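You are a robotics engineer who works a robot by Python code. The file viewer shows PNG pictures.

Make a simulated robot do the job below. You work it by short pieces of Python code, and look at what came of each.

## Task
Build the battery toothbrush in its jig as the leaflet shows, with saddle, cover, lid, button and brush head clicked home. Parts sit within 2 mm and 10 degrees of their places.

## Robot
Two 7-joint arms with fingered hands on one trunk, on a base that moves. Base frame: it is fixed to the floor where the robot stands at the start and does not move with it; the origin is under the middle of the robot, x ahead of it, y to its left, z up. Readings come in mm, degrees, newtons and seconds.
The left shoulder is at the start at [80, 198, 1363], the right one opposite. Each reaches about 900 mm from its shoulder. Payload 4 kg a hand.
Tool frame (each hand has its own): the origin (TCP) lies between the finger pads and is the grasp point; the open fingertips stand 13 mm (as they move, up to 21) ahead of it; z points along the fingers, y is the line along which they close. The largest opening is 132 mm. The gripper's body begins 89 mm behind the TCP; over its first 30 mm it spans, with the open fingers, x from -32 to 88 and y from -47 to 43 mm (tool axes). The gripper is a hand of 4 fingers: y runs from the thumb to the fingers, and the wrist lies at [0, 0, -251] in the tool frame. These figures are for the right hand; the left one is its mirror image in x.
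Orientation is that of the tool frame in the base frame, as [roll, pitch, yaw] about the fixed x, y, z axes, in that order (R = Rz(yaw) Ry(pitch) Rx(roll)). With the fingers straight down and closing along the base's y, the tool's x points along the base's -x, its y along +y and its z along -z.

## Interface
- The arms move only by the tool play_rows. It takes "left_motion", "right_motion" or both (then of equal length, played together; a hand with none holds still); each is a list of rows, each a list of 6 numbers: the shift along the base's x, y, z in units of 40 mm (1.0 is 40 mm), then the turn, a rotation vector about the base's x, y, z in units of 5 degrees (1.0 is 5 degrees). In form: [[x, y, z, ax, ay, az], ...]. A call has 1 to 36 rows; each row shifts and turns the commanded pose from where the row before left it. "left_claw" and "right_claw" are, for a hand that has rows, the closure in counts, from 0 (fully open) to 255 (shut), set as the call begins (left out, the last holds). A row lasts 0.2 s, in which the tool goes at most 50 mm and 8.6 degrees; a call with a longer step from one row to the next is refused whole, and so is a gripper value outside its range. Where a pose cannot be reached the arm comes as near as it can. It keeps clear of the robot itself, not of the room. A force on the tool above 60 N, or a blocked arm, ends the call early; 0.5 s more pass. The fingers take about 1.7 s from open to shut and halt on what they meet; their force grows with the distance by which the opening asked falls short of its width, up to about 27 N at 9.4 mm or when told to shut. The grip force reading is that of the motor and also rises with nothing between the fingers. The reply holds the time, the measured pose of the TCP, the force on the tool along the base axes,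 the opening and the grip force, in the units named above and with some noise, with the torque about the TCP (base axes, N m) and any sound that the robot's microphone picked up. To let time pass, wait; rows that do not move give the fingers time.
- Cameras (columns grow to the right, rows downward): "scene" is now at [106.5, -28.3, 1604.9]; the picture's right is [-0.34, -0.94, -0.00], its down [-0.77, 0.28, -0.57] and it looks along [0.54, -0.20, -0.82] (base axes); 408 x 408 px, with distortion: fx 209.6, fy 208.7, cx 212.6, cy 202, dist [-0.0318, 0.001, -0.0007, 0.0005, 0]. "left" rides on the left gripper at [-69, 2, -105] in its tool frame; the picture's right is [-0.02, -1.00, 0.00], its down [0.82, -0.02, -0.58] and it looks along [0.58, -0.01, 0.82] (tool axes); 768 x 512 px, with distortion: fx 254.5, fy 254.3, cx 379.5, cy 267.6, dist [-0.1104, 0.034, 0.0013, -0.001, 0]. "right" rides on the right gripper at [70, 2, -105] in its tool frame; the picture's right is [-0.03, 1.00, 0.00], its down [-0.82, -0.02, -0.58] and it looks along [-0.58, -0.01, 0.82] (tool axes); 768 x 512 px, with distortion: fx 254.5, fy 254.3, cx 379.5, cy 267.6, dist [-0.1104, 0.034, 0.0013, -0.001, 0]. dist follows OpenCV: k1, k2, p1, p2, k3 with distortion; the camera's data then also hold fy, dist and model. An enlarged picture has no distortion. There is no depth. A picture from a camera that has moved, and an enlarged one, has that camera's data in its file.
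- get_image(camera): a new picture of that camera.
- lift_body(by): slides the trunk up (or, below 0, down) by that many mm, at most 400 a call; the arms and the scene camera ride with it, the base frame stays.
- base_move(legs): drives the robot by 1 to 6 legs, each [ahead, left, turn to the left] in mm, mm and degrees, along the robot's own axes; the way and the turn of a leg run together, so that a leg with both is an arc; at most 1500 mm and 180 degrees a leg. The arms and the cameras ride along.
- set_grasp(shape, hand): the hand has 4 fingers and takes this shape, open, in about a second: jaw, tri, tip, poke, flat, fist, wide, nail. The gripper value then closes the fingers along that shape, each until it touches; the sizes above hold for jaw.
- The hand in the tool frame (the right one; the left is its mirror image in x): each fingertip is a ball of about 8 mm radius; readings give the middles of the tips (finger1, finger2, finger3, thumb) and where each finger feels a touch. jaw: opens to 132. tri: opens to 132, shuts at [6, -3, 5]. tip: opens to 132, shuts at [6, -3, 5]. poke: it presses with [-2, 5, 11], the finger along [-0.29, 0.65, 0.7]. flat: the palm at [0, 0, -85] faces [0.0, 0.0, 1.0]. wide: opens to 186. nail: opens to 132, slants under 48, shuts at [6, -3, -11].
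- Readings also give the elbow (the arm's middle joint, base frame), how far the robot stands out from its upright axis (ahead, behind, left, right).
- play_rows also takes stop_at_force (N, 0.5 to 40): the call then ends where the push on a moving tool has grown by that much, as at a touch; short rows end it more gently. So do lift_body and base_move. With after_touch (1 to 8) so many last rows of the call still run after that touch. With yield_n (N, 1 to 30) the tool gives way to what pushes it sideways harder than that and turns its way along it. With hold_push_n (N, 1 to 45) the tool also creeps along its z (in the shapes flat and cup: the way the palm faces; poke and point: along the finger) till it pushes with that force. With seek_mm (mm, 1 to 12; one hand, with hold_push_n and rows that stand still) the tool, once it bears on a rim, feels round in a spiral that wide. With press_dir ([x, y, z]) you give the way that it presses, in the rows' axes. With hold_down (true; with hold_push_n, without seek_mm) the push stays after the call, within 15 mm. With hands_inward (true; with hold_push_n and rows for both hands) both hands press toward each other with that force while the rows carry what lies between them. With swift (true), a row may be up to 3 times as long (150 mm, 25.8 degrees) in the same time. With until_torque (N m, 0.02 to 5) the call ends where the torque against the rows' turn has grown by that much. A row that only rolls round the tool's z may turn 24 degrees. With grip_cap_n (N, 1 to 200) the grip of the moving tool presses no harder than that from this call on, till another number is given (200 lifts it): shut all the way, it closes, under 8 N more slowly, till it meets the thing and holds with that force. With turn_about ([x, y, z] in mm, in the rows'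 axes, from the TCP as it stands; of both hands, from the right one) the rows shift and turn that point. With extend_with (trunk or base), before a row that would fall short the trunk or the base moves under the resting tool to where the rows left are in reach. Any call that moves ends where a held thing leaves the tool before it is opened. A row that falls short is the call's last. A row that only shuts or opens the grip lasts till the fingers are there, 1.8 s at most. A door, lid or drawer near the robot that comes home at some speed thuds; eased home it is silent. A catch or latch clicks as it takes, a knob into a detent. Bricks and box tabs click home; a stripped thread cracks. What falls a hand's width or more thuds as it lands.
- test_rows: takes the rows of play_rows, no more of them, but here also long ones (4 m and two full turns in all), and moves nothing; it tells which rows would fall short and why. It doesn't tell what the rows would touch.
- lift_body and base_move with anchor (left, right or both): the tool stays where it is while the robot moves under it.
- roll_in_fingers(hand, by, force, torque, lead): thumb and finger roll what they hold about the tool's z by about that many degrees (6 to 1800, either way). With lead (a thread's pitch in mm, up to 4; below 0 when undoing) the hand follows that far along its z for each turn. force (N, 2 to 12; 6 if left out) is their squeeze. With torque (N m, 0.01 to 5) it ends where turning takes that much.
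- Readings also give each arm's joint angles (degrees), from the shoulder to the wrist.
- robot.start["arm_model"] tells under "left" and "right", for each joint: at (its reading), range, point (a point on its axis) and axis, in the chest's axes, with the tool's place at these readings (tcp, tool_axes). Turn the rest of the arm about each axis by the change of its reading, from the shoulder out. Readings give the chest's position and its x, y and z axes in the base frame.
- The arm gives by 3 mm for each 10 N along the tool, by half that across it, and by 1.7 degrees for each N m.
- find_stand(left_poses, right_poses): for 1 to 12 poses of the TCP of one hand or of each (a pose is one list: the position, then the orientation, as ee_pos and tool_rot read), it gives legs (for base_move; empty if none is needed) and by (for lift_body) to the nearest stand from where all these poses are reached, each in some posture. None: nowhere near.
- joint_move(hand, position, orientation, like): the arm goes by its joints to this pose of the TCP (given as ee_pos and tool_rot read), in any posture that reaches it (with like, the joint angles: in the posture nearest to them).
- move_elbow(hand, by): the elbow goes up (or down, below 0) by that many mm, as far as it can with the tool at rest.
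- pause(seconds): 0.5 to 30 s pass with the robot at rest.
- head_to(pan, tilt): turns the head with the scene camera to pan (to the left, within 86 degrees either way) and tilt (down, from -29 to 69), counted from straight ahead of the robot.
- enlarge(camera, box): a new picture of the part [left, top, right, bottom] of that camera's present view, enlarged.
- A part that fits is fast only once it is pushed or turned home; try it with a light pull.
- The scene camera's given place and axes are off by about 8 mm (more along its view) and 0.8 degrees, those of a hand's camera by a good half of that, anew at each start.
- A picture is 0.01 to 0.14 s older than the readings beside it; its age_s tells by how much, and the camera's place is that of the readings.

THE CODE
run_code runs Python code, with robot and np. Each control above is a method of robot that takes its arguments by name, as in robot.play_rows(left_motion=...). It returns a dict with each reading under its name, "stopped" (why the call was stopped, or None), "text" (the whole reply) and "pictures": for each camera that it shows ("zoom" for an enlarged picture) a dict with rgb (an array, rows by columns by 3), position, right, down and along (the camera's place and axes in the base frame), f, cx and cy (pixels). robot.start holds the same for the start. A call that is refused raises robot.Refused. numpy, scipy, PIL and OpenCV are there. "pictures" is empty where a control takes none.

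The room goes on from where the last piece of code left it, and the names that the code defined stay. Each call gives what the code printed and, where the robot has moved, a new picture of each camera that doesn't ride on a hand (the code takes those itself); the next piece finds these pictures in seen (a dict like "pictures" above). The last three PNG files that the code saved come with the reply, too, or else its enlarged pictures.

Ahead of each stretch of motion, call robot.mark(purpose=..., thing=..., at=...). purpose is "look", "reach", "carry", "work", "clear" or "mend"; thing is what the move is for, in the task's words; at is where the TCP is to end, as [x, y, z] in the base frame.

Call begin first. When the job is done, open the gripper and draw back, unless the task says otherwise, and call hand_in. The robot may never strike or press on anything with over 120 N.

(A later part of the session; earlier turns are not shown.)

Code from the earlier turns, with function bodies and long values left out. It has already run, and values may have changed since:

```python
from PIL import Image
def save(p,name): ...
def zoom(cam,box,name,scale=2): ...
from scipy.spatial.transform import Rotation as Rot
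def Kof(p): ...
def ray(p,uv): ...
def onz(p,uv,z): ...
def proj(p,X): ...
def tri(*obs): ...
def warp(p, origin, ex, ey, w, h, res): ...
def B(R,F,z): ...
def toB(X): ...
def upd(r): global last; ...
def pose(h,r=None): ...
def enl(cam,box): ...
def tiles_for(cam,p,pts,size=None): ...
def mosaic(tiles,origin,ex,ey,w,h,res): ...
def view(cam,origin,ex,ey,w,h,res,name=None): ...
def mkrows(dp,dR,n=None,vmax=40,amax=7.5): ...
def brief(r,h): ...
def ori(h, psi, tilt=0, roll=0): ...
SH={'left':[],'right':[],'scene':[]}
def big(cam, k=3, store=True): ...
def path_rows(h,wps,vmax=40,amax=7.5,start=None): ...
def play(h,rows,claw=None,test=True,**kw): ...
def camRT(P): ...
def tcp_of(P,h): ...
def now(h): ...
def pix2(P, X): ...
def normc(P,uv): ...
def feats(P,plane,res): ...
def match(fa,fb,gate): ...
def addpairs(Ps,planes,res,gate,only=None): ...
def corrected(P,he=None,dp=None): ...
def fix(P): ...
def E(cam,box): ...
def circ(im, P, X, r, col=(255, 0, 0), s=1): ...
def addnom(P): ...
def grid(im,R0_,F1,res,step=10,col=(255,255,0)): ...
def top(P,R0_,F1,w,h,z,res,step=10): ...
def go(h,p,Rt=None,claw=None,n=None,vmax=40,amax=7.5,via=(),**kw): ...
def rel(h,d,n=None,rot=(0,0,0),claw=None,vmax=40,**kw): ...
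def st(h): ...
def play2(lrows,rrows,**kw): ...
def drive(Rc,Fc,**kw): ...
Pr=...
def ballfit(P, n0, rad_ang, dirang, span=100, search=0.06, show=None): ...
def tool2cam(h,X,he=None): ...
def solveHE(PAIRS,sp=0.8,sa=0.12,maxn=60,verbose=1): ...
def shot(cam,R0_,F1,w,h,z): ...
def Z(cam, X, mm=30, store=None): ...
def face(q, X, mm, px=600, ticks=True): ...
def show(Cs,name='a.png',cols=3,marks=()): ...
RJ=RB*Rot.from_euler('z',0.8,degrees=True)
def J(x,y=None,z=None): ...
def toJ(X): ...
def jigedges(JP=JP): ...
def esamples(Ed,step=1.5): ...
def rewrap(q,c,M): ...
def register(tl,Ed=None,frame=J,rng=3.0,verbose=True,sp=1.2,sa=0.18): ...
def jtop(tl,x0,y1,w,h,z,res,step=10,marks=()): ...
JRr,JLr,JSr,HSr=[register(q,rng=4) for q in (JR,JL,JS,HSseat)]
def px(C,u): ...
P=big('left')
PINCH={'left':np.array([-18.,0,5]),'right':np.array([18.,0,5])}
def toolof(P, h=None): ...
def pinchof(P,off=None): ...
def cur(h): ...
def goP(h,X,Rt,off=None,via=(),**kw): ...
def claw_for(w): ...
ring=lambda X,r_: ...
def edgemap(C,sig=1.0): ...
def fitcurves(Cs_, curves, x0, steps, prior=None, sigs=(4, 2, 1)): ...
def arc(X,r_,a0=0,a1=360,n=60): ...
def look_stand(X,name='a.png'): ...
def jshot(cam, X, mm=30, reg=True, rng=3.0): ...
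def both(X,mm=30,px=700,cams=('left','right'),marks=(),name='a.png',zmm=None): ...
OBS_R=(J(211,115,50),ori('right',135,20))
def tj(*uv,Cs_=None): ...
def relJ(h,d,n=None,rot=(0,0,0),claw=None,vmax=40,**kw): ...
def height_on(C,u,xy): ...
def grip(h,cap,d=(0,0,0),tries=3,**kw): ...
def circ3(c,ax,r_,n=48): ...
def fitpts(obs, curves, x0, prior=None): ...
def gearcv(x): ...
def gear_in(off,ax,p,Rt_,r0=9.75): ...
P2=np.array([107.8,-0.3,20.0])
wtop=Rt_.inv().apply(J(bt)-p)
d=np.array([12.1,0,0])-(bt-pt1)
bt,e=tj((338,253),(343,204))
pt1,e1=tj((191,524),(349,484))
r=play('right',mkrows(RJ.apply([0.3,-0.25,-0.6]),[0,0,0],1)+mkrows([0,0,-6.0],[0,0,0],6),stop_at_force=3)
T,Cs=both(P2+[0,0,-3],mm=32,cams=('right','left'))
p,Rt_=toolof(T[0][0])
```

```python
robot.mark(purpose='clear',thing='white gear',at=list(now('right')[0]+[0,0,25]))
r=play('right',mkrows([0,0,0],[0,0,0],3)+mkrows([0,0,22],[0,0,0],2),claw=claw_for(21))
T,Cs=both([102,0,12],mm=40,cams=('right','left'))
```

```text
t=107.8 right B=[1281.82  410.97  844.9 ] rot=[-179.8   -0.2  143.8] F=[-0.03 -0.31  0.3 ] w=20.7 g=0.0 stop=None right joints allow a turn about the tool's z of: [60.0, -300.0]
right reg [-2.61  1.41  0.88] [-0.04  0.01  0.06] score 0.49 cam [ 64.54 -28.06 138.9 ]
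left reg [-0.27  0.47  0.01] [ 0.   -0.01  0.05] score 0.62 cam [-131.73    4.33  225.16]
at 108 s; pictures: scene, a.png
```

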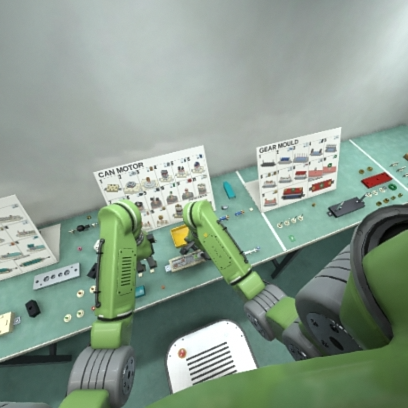

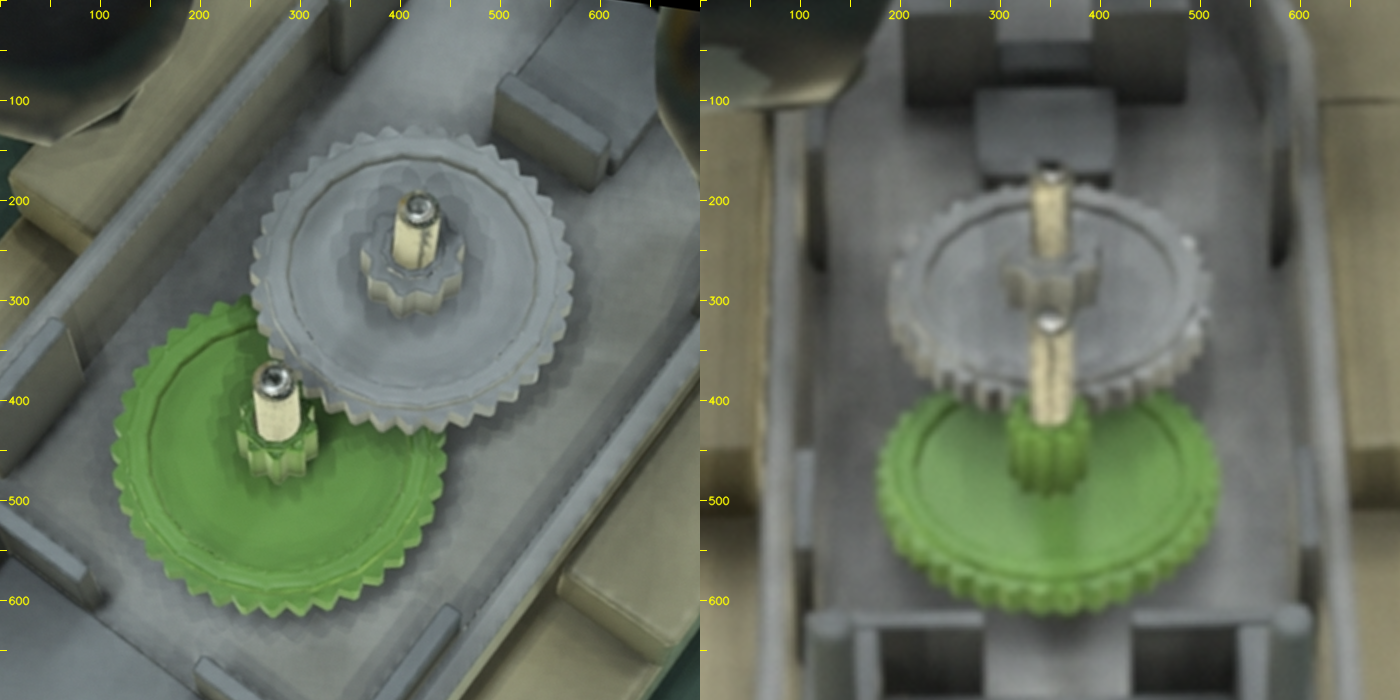

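```python
print('white hub top',tj((413,252),(350,252)),'green top',tj((277,425),(350,412)),'pins',tj((273,378),(350,320)),tj((419,206),(350,167)))
SM=shot('scene',1380,790,260,480,806)
Image.fromarray(top(SM,1380,790,260,480,806,0.35,20)).save('a.png')
```

```text
white hub top (array([108.25,   0.03,  14.02]), [0.19, 0.19]) green top (array([95.59,  0.19, 13.16]), [0.11, 0.11]) pins (array([95.82,  0.3 , 19.97]), [0.23, 0.23]) (array([108.46,  -0.01,  20.28]), [0.15, 0.15])
at 108 s; pictures: a.png
```

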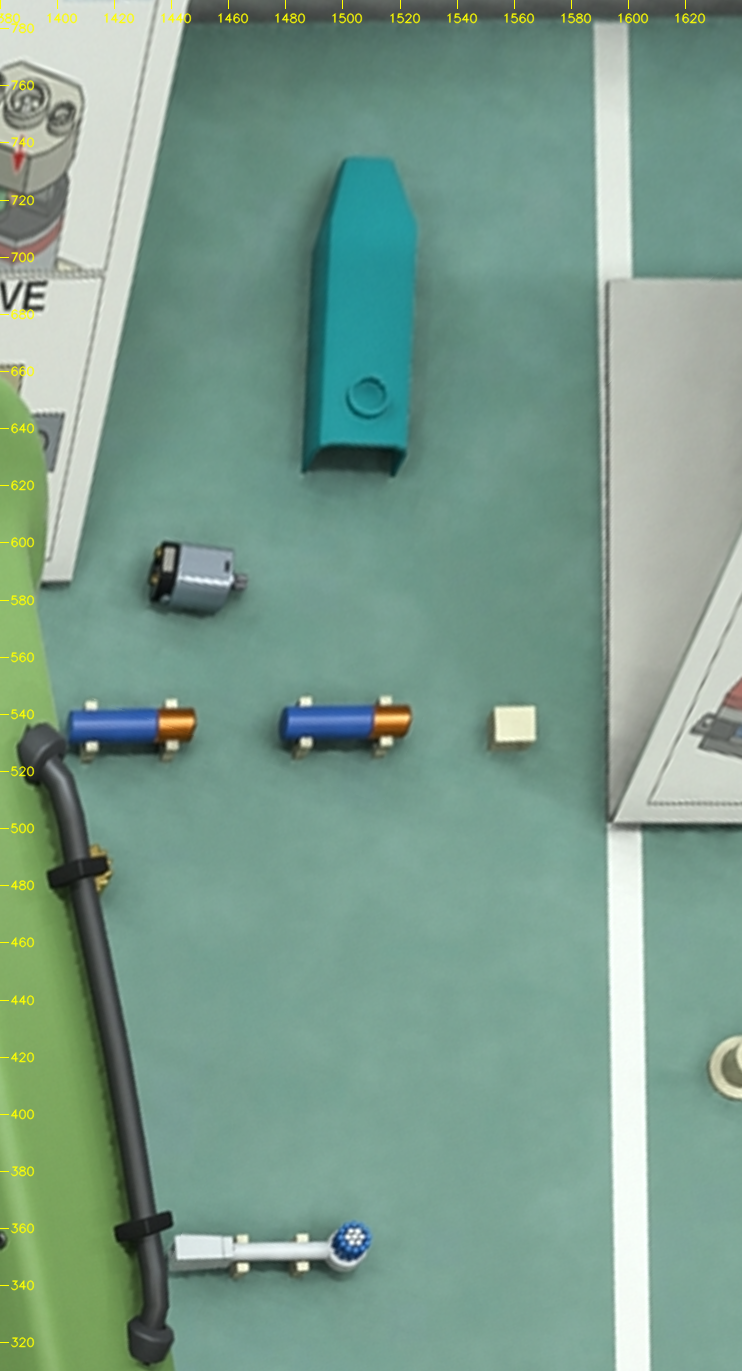

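```python
PINCH['right']=np.array([18.,0,-2.7]);RtR=ori('right',86,0)
robot.mark(purpose='reach',thing='motor',at=list(B(1457,586,806)-RtR.apply(PINCH['right'])))
r=goP('right',B(1459,585,832),RtR,via=[(J(112,0,50),ori('right',-52),1),(B(1455,520,865),ori('right',80),17),(B(1459,585,848),RtR,2)],n=3,claw=claw_for(25))
Mc=B(1447,586,808)
q=Z('right',Mc,80);C=face(q,Mc,56,800);pp=pinchof(q);print(toB(pp))
Cb=face(Z('left',Mc,60),Mc+B(0,-15,0),130,800)
show([C,Cb],marks=[pp*[1,1,0]+[0,0,815]])
```

```text
t=112.9 right B=[1440.99  585.82  829.2 ] rot=[179.9   0.1 -70.5] F=[-0.82  0.36  0.1 ] w=24.0 g=0.0 stop=None right joints allow a turn about the tool's z of: [210.0, -140.0]
[1458.88  584.52  830.88]
at 113 s; pictures: scene, a.png
```

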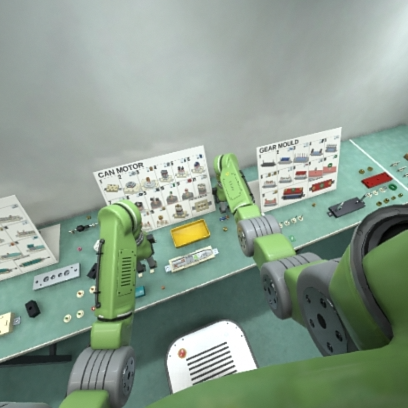

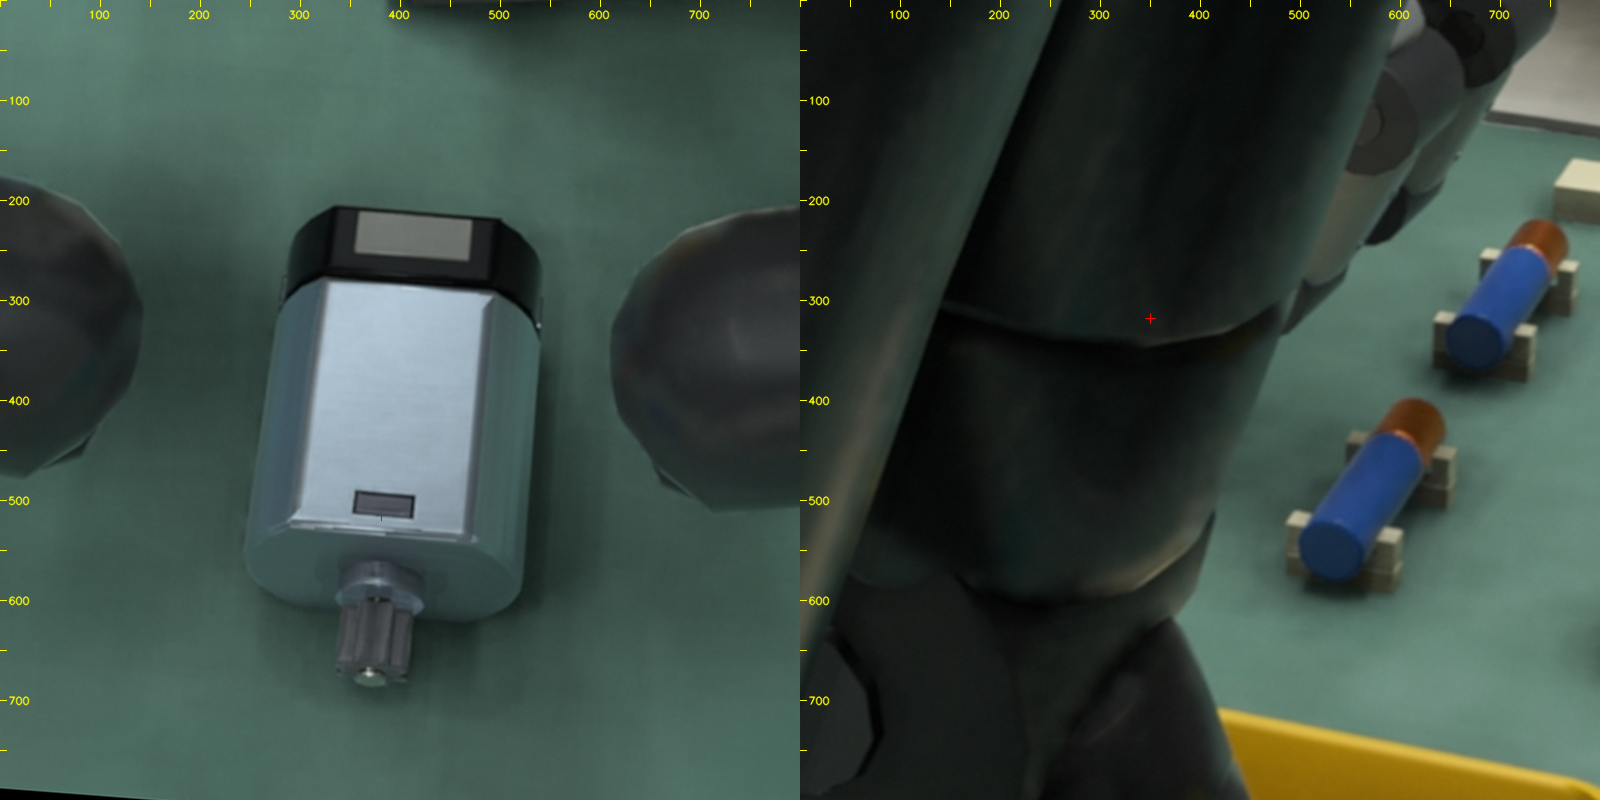

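```python
zt=814.3
a,b,c_,d_=[toB(onz(C,u,zt)) for u in [(333,206),(502,219),(292,522),(473,537)]]
rear=(a+b)/2;front=(c_+d_)/2;v=front-rear;print(rear,front,np.linalg.norm(v),np.degrees(np.arctan2(v[1],v[0])))
print('bottom of front face',height_on(C,(377,615),B(*(front+v/np.linalg.norm(v)*0.3))))
print('width',np.linalg.norm(onz(C,(245,552),807.2)-onz(C,(523,575),807.2)),'pinion tip',toB(onz(C,(370,678),807.2)),'boss end',toB(onz(C,(378,602),807.2)))
Cw=face(E('right',[0,100,768,512]),B(1420,586,815),230,900)
show([Cw])
```

```text
[1435.6   587.55  814.3 ] [1459.58  584.56  814.3 ] 24.16544720761332 -7.106026404051681
bottom of front face 799.8060184319709
width 18.88423811366456 pinion tip [1467.11  583.52  807.2 ] boss end [1461.78  584.17  807.2 ]
at 113 s; pictures: a.png
```

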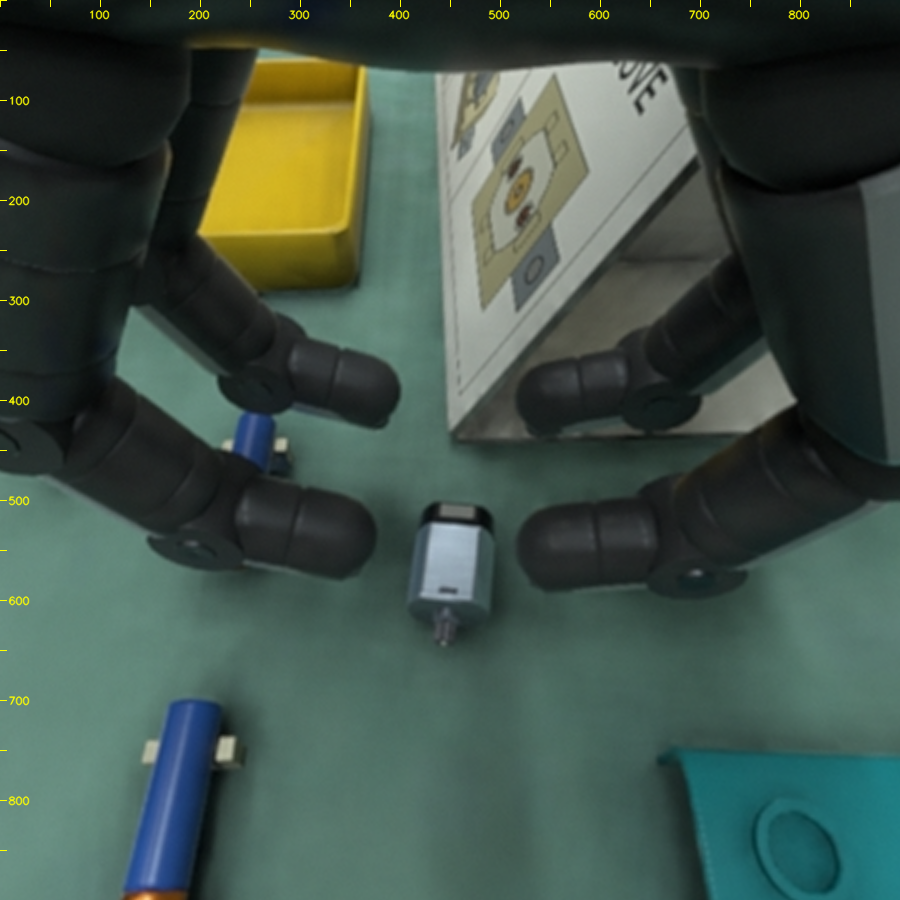

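```python
u_=v/np.linalg.norm(v);gp=front-3.2*u_;gp[2]=805.2
p,Rt_=toolof(q);RtR=ori('right',82.9,0)
def moveP(h,q,X,Rt=None,off=None,n=None,extra=(),**kw):
    # move relative to what picture q shows, so that tool point off comes to X (in that picture's frame)
    p,Rt_=toolof(q);Rt=Rt_ if Rt is None else Rt;off=PINCH[h] if off is None else np.array(off,float)
    return play(h,mkrows(np.array(X)-Rt.apply(off)-p,Rt*Rt_.inv(),n)+list(extra),**kw)
r=moveP('right',q,B(*gp)+[0,0,13],RtR,n=2,extra=mkrows([0,0,-13],[0,0,0],4),stop_at_force=4);print(r.get('right_touch'))
q=Z('right',Mc,80);C=face(q,Mc,56,800);pp=pinchof(q);print(toB(pp))
show([C],marks=[pp*[1,1,0]+[0,0,814.3]])
```

```text
t=114.5 right B=[1438.02  588.01  803.6 ] rot=[-179.9    0.1  -73. ] F=[0.36 0.82 0.9 ] w=24.0 g=0.0 stop=None right joints allow a turn about the tool's z of: [200.0, -140.0]
None
[1456.03  584.25  806.39]
at 115 s; pictures: scene, a.png
```

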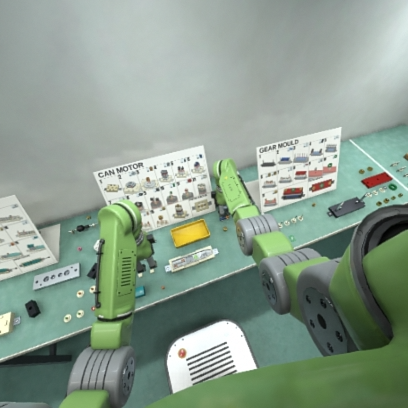

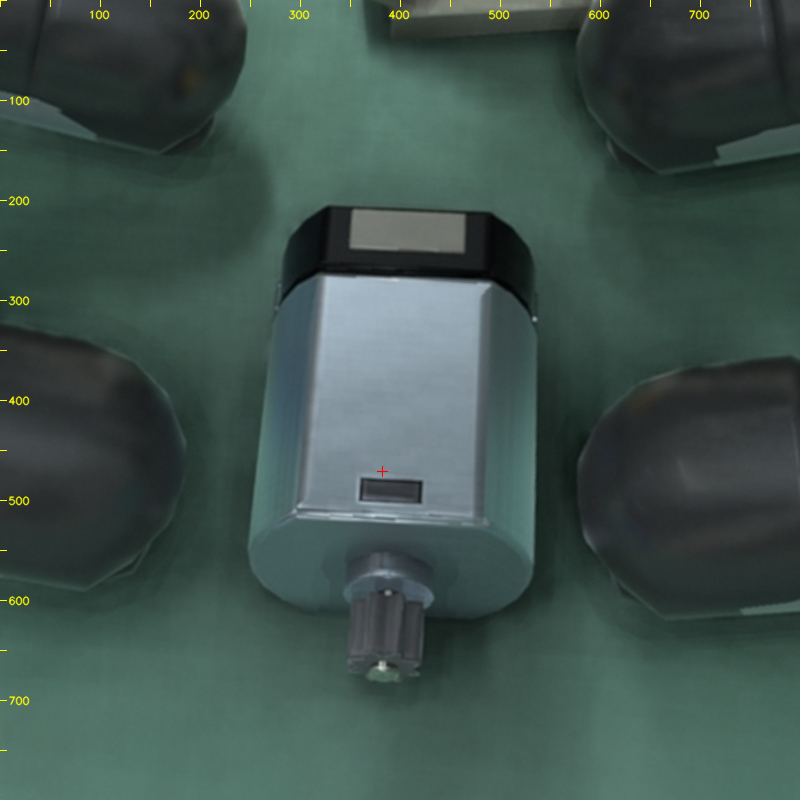

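```python
r=grip('right',10,d=(0,0.5,-1.0))
q=Z('right',Mc,80);C0=face(q,Mc,56,700);pp=pinchof(q);print(toB(pp))
if r['right_grip_force']>4:
    robot.mark(purpose='carry',thing='motor',at=list(J(78,0,10)-ori('right',90.8).apply(PINCH['right'])))
    r=rel('right',[0,0,16],n=2);print(r['right_fingertips'],r.get('right_touch'))
q=Z('right',Mc+[0,0,16],80);C=face(q,Mc+[0,0,16],56,700)
show([C0,C])
```

```text
t=115.2 right B=[1438.12  588.73  802.2 ] rot=[-179.9    0.1  -73. ] F=[-0.1  -1.71  1.2 ] w=14.2 g=0.1 stop=None right joints allow a turn about the tool's z of: [200.0, -140.0]
t=116.3 right B=[1438.06  589.08  802.3 ] rot=[-179.9    0.   -73. ] F=[-0.22 -0.01  0.5 ] w=7.3 g=5.3 stop=None right joints allow a turn about the tool's z of: [200.0, -140.0]
[[17.8, 14.9, -10.3], [-17.7, 6.1, -11.0], [-18.0, -5.7, -11.6], [19.4, -14.9, -11.1]] [[19.1, 8.7, -6.1], None, None, [17.7, -9.5, -7.0]]
[1455.23  586.45  805.86]
t=117.2 right B=[1438.17  587.61  818.8 ] rot=[-179.9    0.1  -73. ] F=[-0.77  0.23  0.4 ] w=4.2 g=10.2 stop=None right joints allow a turn about the tool's z of: [200.0, -140.0]
[[17.5, 13.7, -10.0], [-17.7, 5.2, -11.1], [-18.0, -5.7, -11.6], [19.2, -14.1, -9.5]] [[19.5, 8.6, -3.5], None, None, [18.5, -9.1, -4.3]]
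at 117 s; pictures: scene, a.png
```

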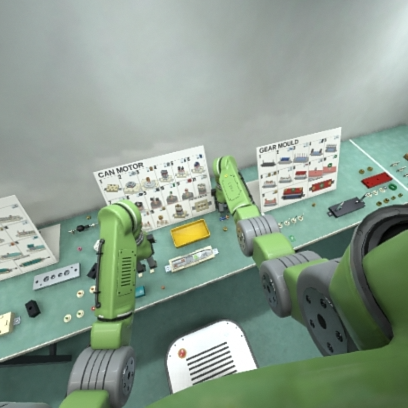

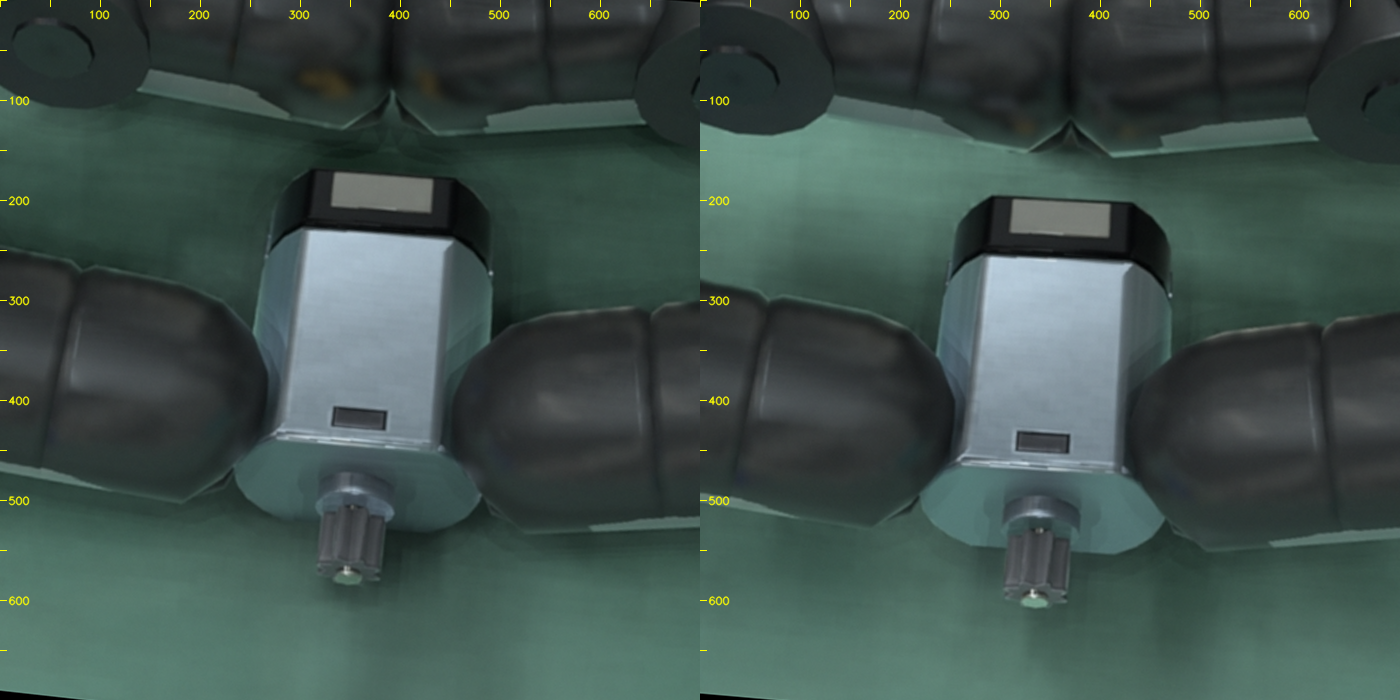

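```python
RtR=ori('right',90.8,0)
r=goP('right',J(78.3,0.2,30),RtR,via=[(B(1455,560,852),ori('right',84),2),(B(1430,500,865),RtR,2),(J(78.3,0.2,46),RtR,6),(J(78.3,0.2,38),RtR,1)],n=3)
print(r['right_fingertips'],r.get('right_touch'))
T,Cs=both([70,0,22],mm=54,px=800,cams=('right','left'))
print(toJ(pinchof(T[0][0])))
```

```text
t=120.2 right B=[1216.85  402.54  840.2 ] rot=[179.8  -0.1 -65.2] F=[ 0.16 -0.62 -0.6 ] w=3.9 g=10.0 stop=None right joints allow a turn about the tool's z of: [200.0, -160.0]
[[17.5, 13.7, -10.0], [-17.7, 5.2, -11.1], [-18.0, -5.7, -11.6], [19.2, -14.1, -9.5]] [[17.7, 8.8, -3.2], None, None, [17.8, -10.3, -2.6]]
right reg [-1.69  1.57  0.93] [ 0.13 -0.1  -0.02] score 0.45 cam [128.5    5.42 133.54]
left reg [-0.18  0.37 -0.11] [ 0.03 -0.03  0.05] score 0.64 cam [-131.86    4.22  224.94]
[76.68  1.67 30.42]
at 120 s; pictures: scene, a.png
```

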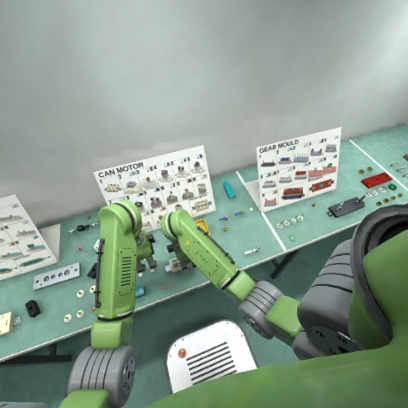

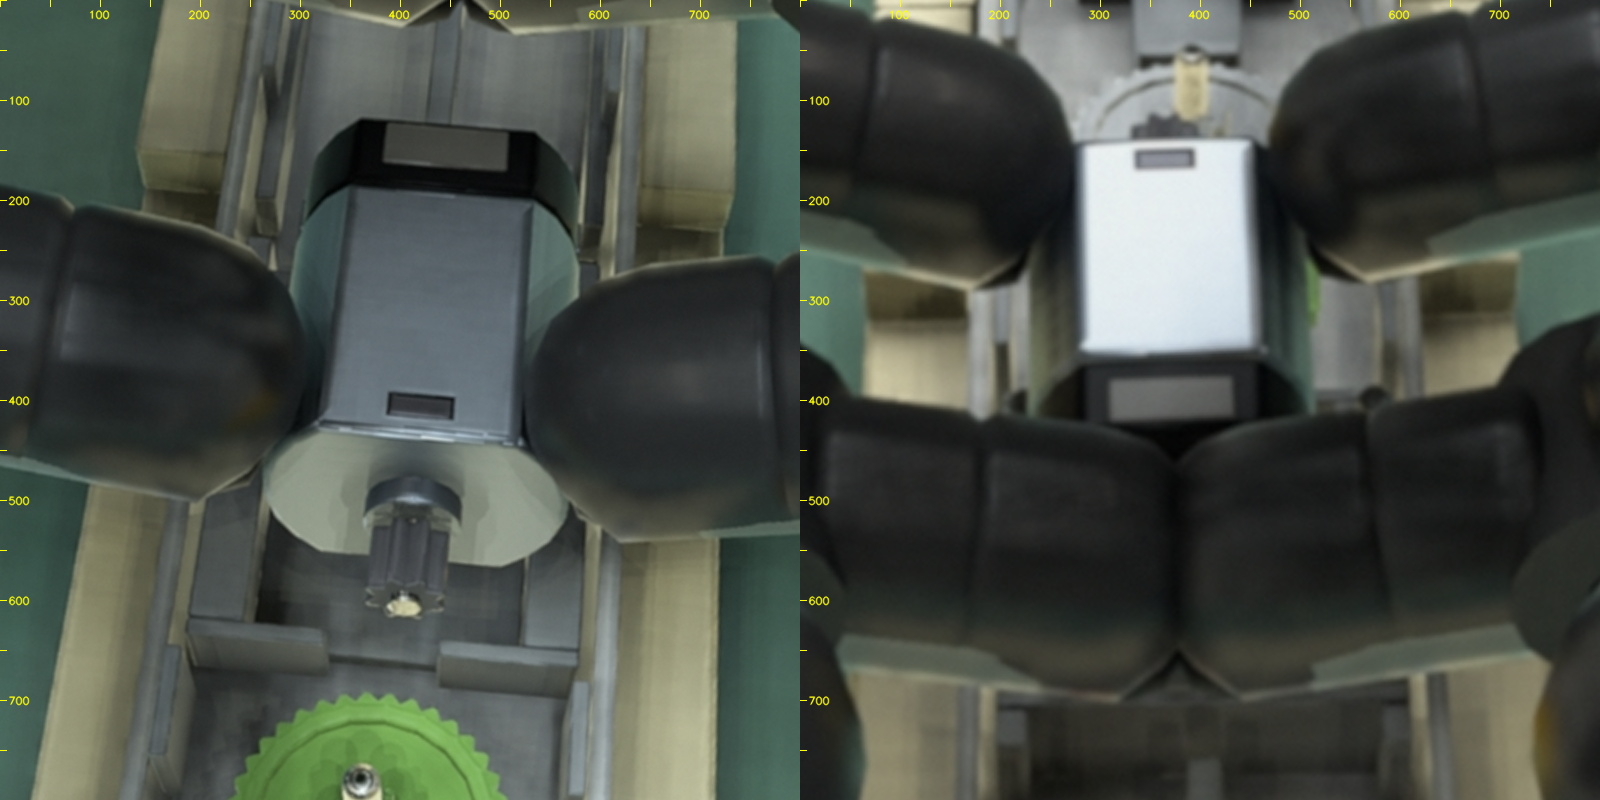

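```python
for nm,a,b in [('slot',(420,406),(365,159)),('label',(446,148),(371,398)),('front-',(320,425),(451,141)),('front+',(516,441),(281,144)),('rear-',(361,119),(456,421)),('rear+',(535,132),(286,424))]: print(nm,*tj(a,b))
zz=J(0,0,10.1)[2]
for nm,u in [('wall in -',(257,623)),('gap-',(325,629)),('gap+',(440,643)),('wall in +',(524,648)),('wall out',(325,638))]: print(nm,toJ(onz(Cs[0],u,zz)))
print('posts',toJ(onz(Cs[1],(215,403),J(0,0,22.8)[2])),toJ(onz(Cs[1],(573,400),J(0,0,22.8)[2])),'rear wall',toJ(onz(Cs[1],(230,701),zz)),toJ(onz(Cs[1],(590,701),zz)))
Image.fromarray(np.vstack([jtop(q,45,18,50,36,10.1,0.06,5) for q in (JRr,HSr)])).save('a.png')
```

```text
slot [78.    2.03 36.64] [0.09, 0.09]
label [57.9   1.98 34.34] [0.08, 0.08]
front- [79.75 -3.69 36.58] [0.05, 0.05]
front+ [79.71  7.69 36.55] [0.0, 0.0]
rear- [55.98 -3.55 34.13] [0.28, 0.28]
rear+ [55.94  7.51 34.1 ] [0.05, 0.05]
wall in - [82.36 -8.91 10.1 ]
gap- [82.36 -4.1  10.1 ]
gap+ [82.65  4.02 10.1 ]
wall in + [82.48  9.88 10.1 ]
wall out [83.03 -4.03 10.1 ]
posts [69.13 12.42 22.8 ] [ 68.91 -11.64  22.8 ] rear wall [53.7  11.66 10.1 ] [ 53.19 -12.37  10.1 ]
at 120 s; pictures: a.png
```

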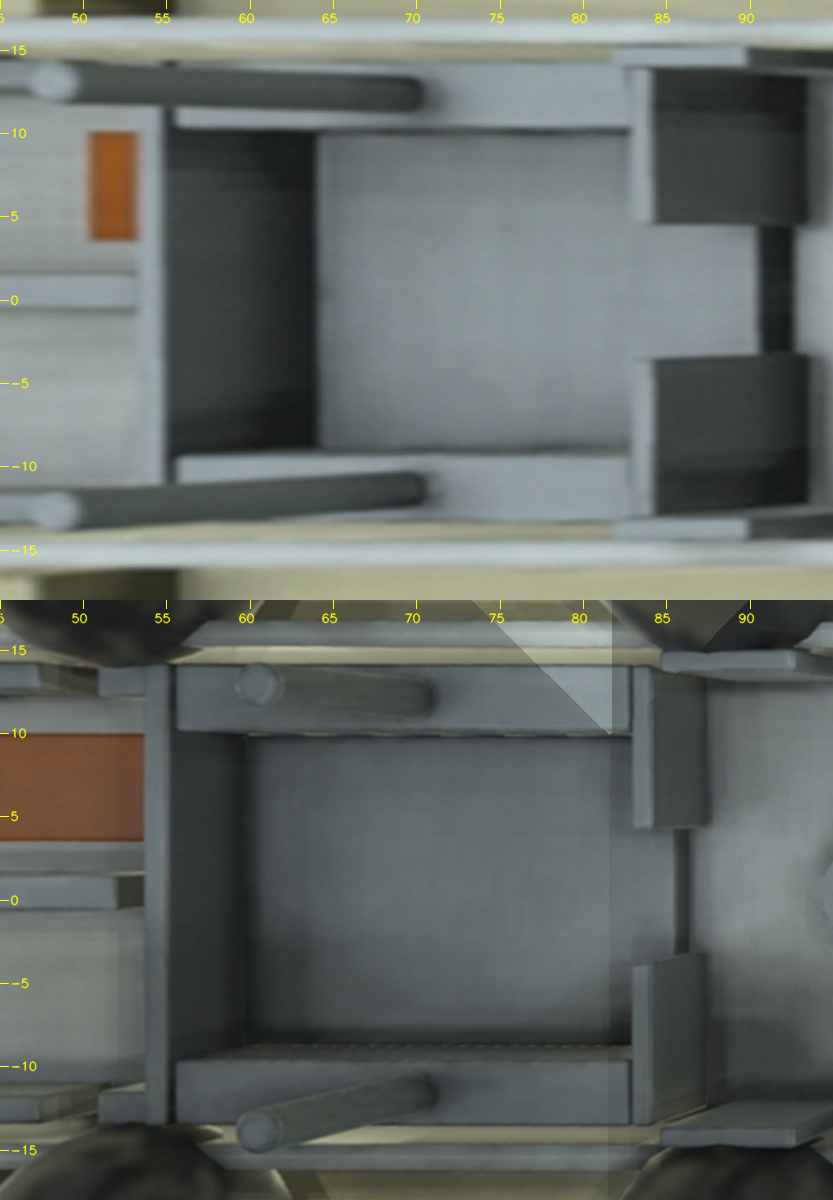

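```python
pp=toJ(pinchof(T[0][0]))
p,Rt_=toolof(T[0][0]);Rn=RJ*Rot.from_euler('y',5.9,degrees=True)*RJ.inv()*Rt_
r=moveP('right',T[0][0],J(77.9,pp[1]-1.7,29),Rn,n=2,extra=mkrows([0,0,-8.5],[0,0,0],3),stop_at_force=4)
print(r['right_fingertips'],r.get('right_touch'))
T,Cs=both([70,0,18],mm=54,px=800,cams=('right','left'))
print(toJ(pinchof(T[0][0])))
```

```text
t=121.6 right B=[1217.83  401.78  831.5 ] rot=[180.    5.7 -65.1] F=[ 0.77 -0.23 -0.7 ] w=3.9 g=10.2 stop=None right joints allow a turn about the tool's z of: [190.0, -160.0]
[[17.5, 13.7, -10.0], [-17.7, 5.2, -11.1], [-18.0, -5.7, -11.6], [19.2, -14.1, -9.5]] [[17.9, 9.5, -2.7], None, None, [17.6, -9.2, -3.5]]
right reg [-1.22  0.9   1.08] [ 0.15 -0.14 -0.  ] score 0.48 cam [139.85   3.41 118.78]
left reg [-0.29  0.25 -0.22] [ 0.05 -0.03  0.06] score 0.66 cam [-131.71    4.2   224.93]
[78.17 -0.1  21.23]
at 122 s; pictures: scene, a.png
```

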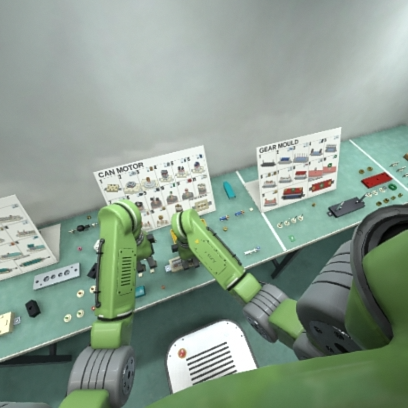

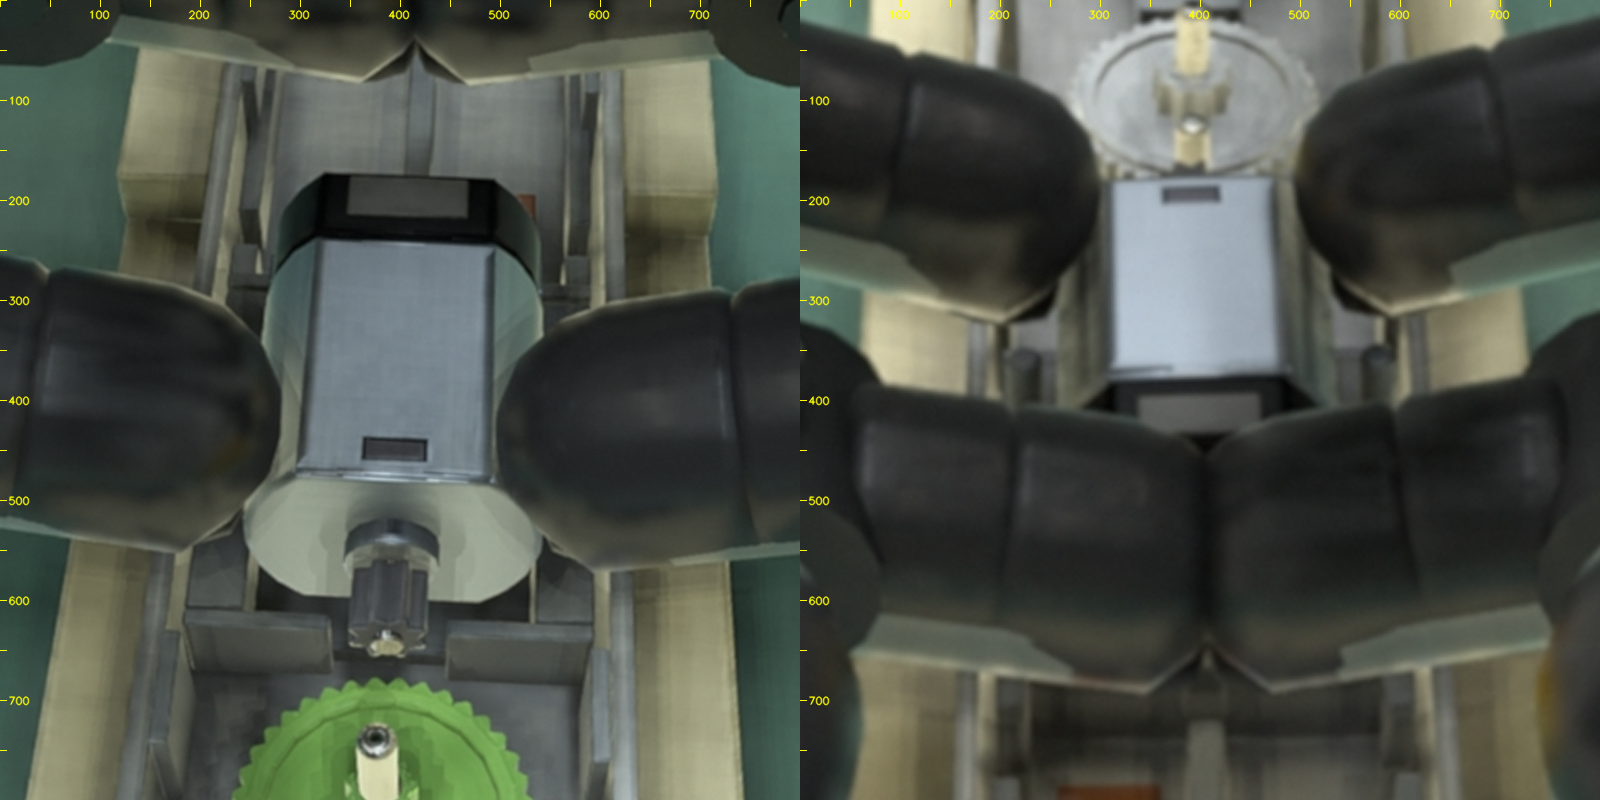

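```python
res={}
for nm,a,b in [('slot',(395,449),(391,194)),('label',(409,198),(399,412)),('front-',(298,469),(472,178)),('front+',(493,478),(311,181))]: res[nm]=tj(a,b);print(nm,*res[nm])
for nm,u in [('gap-',(330,619)),('gap+',(449,623))]: print(nm,toJ(onz(Cs[0],u,zz)))
```

```text
slot [80.18  0.29 27.46] [0.07, 0.07]
label [59.99  0.19 27.12] [0.05, 0.05]
front- [81.81 -5.33 27.33] [0.16, 0.16]
front+ [81.82  5.95 27.25] [0.19, 0.19]
gap- [82.67 -4.05 10.1 ]
gap+ [82.59  3.94 10.1 ]
at 122 s; pictures: none, as the robot has not moved
```

```python
r=play('right',mkrows(RJ.apply([-0.15,-0.2,-1.5]),[0,0,0],1)+mkrows([0,0,-8.5],[0,0,0],8),stop_at_force=4)
print(r['right_fingertips'],r.get('right_touch'))
T,Cs=both([70,0,16],mm=54,px=700,cams=('right','left'))
print(toJ(pinchof(T[0][0])))
```

```text
t=123.6 right B=[1217.53  401.58  824.  ] rot=[-179.8    5.6  -65. ] F=[ 0.05 -0.13  3.3 ] w=3.9 g=10.5 stop=None right joints allow a turn about the tool's z of: [190.0, -160.0]
[[18.2, 15.0, -10.2], [-17.7, 5.2, -11.1], [-18.0, -5.7, -11.6], [19.0, -14.0, -10.6]] [[18.7, 9.8, -3.2], None, None, [17.8, -8.9, -3.0]]
right reg [-1.52  1.64  1.66] [ 0.03 -0.07 -0.03] score 0.47 cam [139.52   3.84 110.66]
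left reg [-0.33  0.24 -0.15] [ 0.06 -0.04  0.08] score 0.67 cam [-131.84    4.01  225.01]
[77.8   0.25 13.14]
at 124 s; pictures: scene, a.png
```

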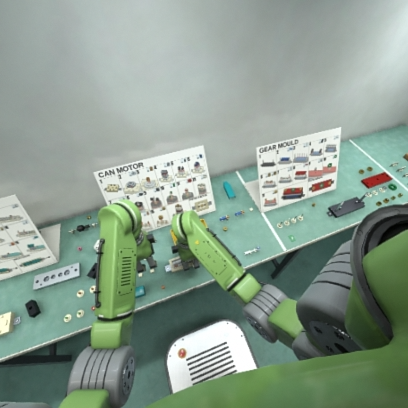

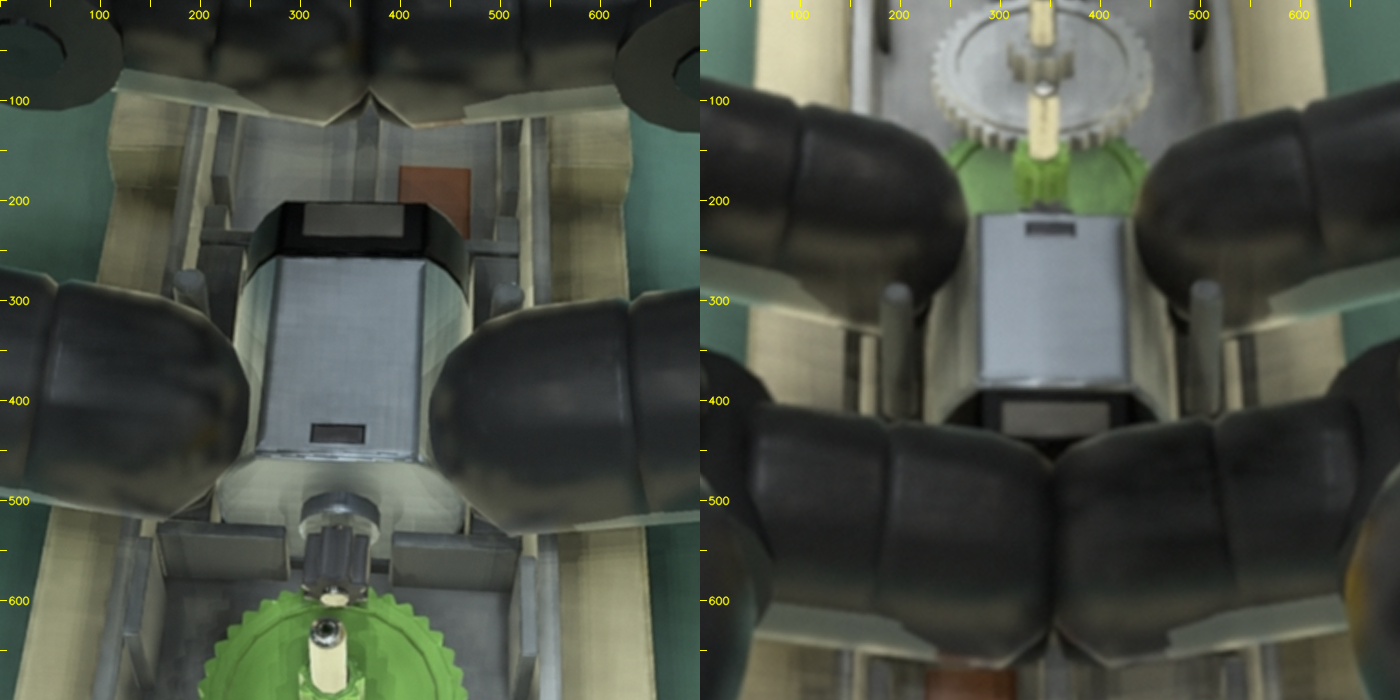

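```python
robot.mark(purpose='clear',thing='motor',at=list(OBS_R[0]))
r=play('right',mkrows([0,0,0],[0,0,0],2)+mkrows([0,0,24],[0,0,0],3),claw=claw_for(24))
T,Cs=both([72,0,16],mm=54,px=600,cams=('right','left'));Cm=Cs
Sx=B(1046,469,808)
Ca=face(Z('left',Sx,90),Sx,76,600);Cb=face(Z('scene',Sx,90),Sx,76,600)
Cc=face(SH['left'][2],Sx,76,600);Cd=face(P if False else Pr,Sx,76,600)
show(Cm+[Ca,Cb,Cc,Cd])
for C in (Ca,Cb,Cc,Cd): print(toB(C['position']))
```

```text
t=126.1 right B=[1217.24  401.93  847.1 ] rot=[-179.8    5.6  -65. ] F=[ 0.59 -1.14  0.1 ] w=23.6 g=0.0 stop=None right joints allow a turn about the tool's z of: [200.0, -160.0]
right reg [-1.07  2.27  1.69] [ 0.18 -0.12  0.07] score 0.53 cam [139.91   3.61 132.59]
left reg [-0.27  0.27 -0.13] [ 0.05 -0.03  0.05] score 0.65 cam [-131.78    4.26  224.92]
[1025.74  404.15 1038.35]
[1208.17   98.11 1609.62]
[926.38 409.23 952.07]
[1412.41  401.28 1024.89]
at 126 s; pictures: scene, a.png
```

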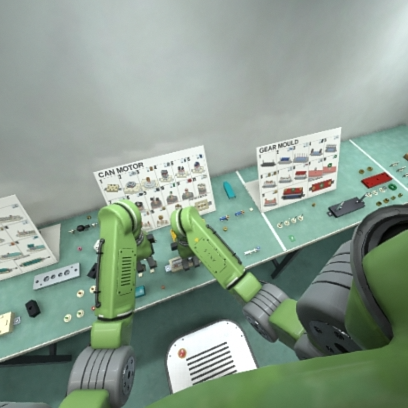

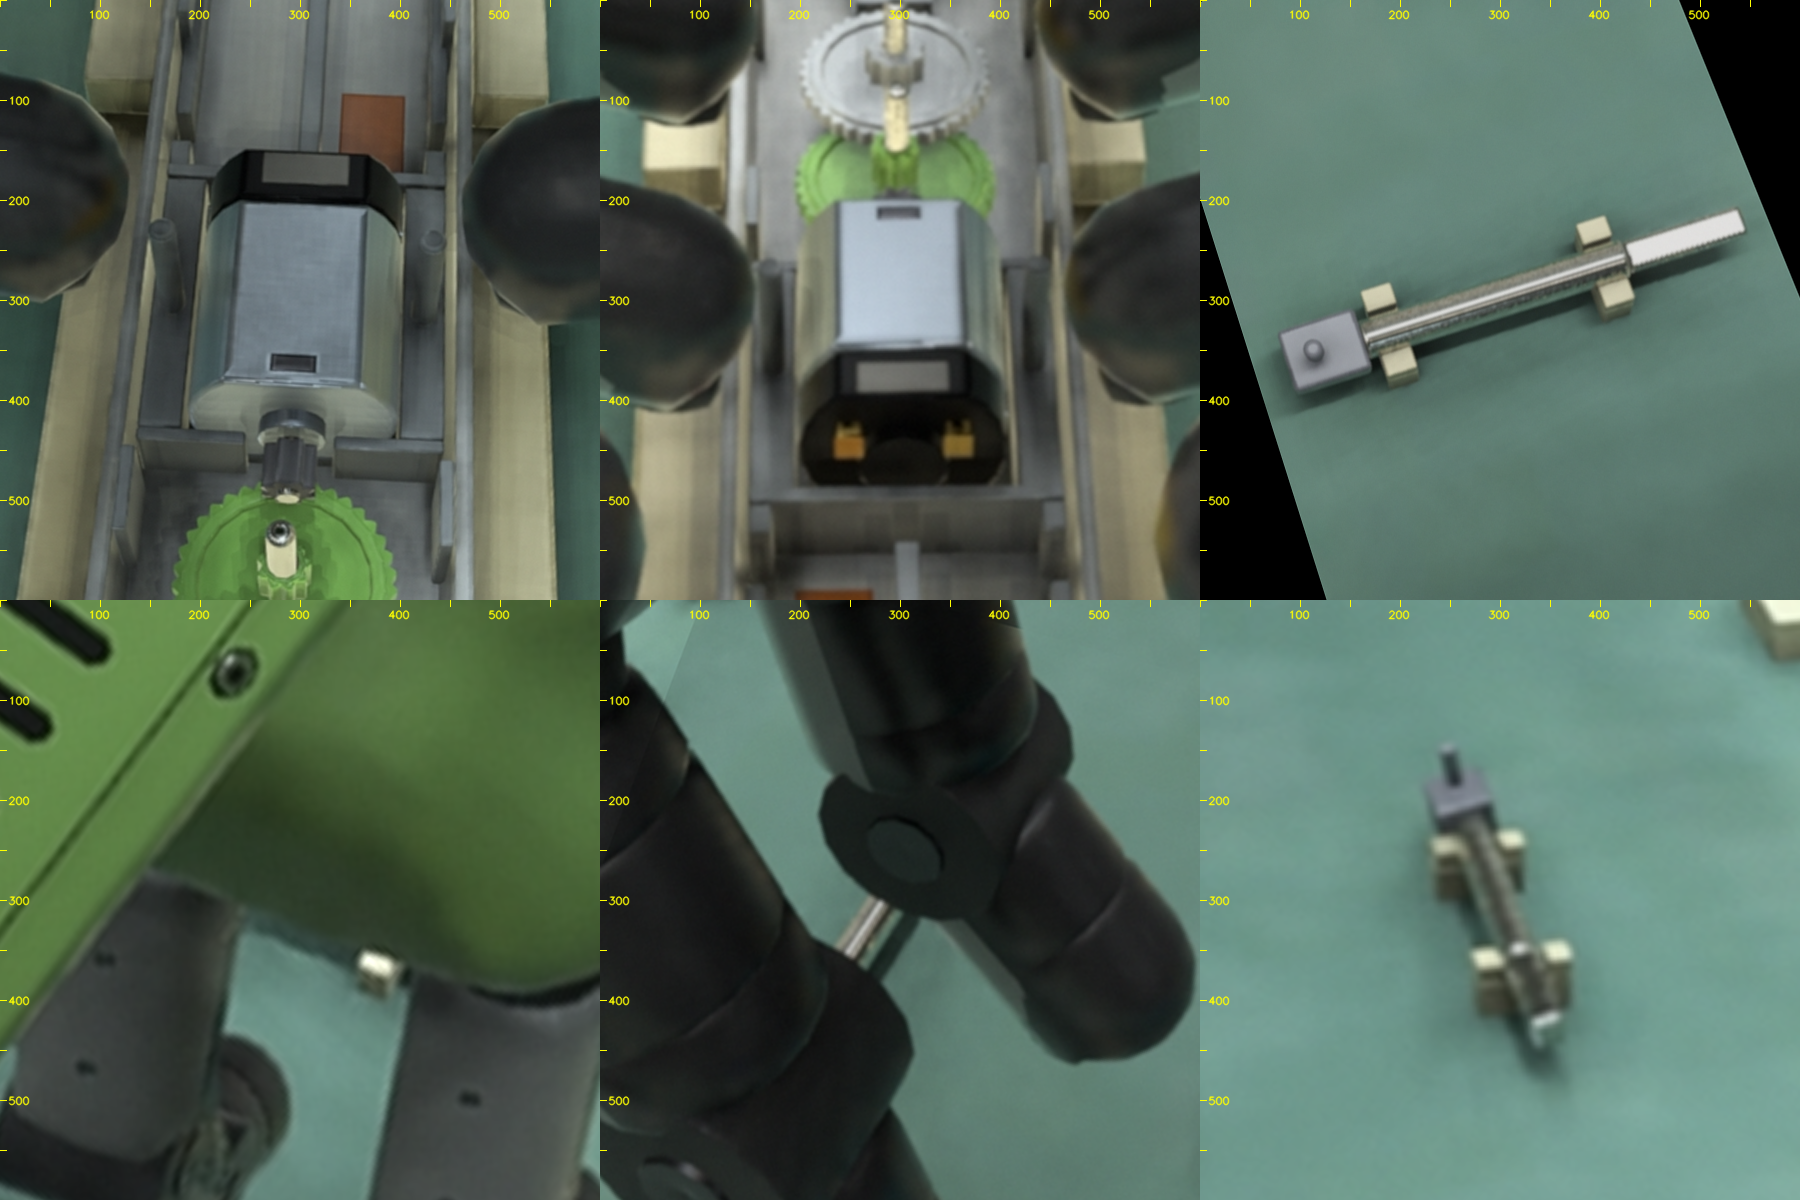

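```python
OBS_R=(J(250,112,48),ori('right',135,20))
r=go('right',*OBS_R,via=[(J(90,10,60),ori('right',95,6),1)])
def tb(*obs_):
    X,e=tri(*obs_);return toB(X),e
print('peg top',tb((Ca,(113,348)),(Cd,(248,147))),'block top',tb((Ca,(123,347)),(Cd,(259,192))))
print('rod end top',tb((Ca,(540,218)),(Cd,(347,417))),'post top',tb((Ca,(398,360)),(Cd,(247,247))),tb((Ca,(416,293)),(Cd,(289,359))))
r=upd(robot.set_grasp(shape='nail',hand='left'))
PINCH['left']=np.array([-18.,0,-2.7]);RtL=ori('left',-89.2,4)
robot.mark(purpose='reach',thing='shaft',at=list(B(1022,470,810)-RtL.apply(PINCH['left'])))
r=goP('left',B(1021,469.5,828),RtL,via=[(B(1021,469.5,850),RtL,4),(B(1021,469.5,838),RtL,1)],n=3,claw=claw_for(16))
print(r['left_fingertips'])
q=Z('left',Sx,110);C=face(q,Sx-B(8,0,0),64,800);pp=pinchof(q);print(toB(pp))
Cb=face(Z('right',Sx,80),Sx,60,800)
show([C,Cb],marks=[pp*[1,1,0]+[0,0,812]])
```

```text
t=128.1 right B=[1406.83  517.28  861.1 ] rot=[179.8  20.5 -21.6] F=[ 0.88 -0.72  0.5 ] w=23.6 g=0.1 stop=None right joints allow a turn about the tool's z of: [280.0, -70.0]
peg top (array([1021.89,  466.86,  817.67]), [0.29, 0.29]) block top (array([1023.  ,  468.24,  811.47]), [0.43, 0.43])
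rod end top (array([1078.12,  469.13,  810.42]), [0.37, 0.37]) post top (array([1054.04,  458.02,  820.24]), [3.03, 3.03]) (array([1060.32,  465.2 ,  808.19]), [0.16, 0.16])
t=131.1 left B=[1038.63  468.82  826.2 ] rot=[179.9  -4.  -65.1] F=[-0.95  0.31  0.1 ] w=24.4 g=0.1 stop=None left joints allow a turn about the tool's z of: [140.0, -210.0]
[[-18.0, 17.9, -10.6], [17.9, 17.6, -10.7], [17.8, -18.1, -9.8], [-17.9, -25.1, -10.3]]
[1020.6   468.72  829.05]
at 131 s; pictures: scene, a.png
```

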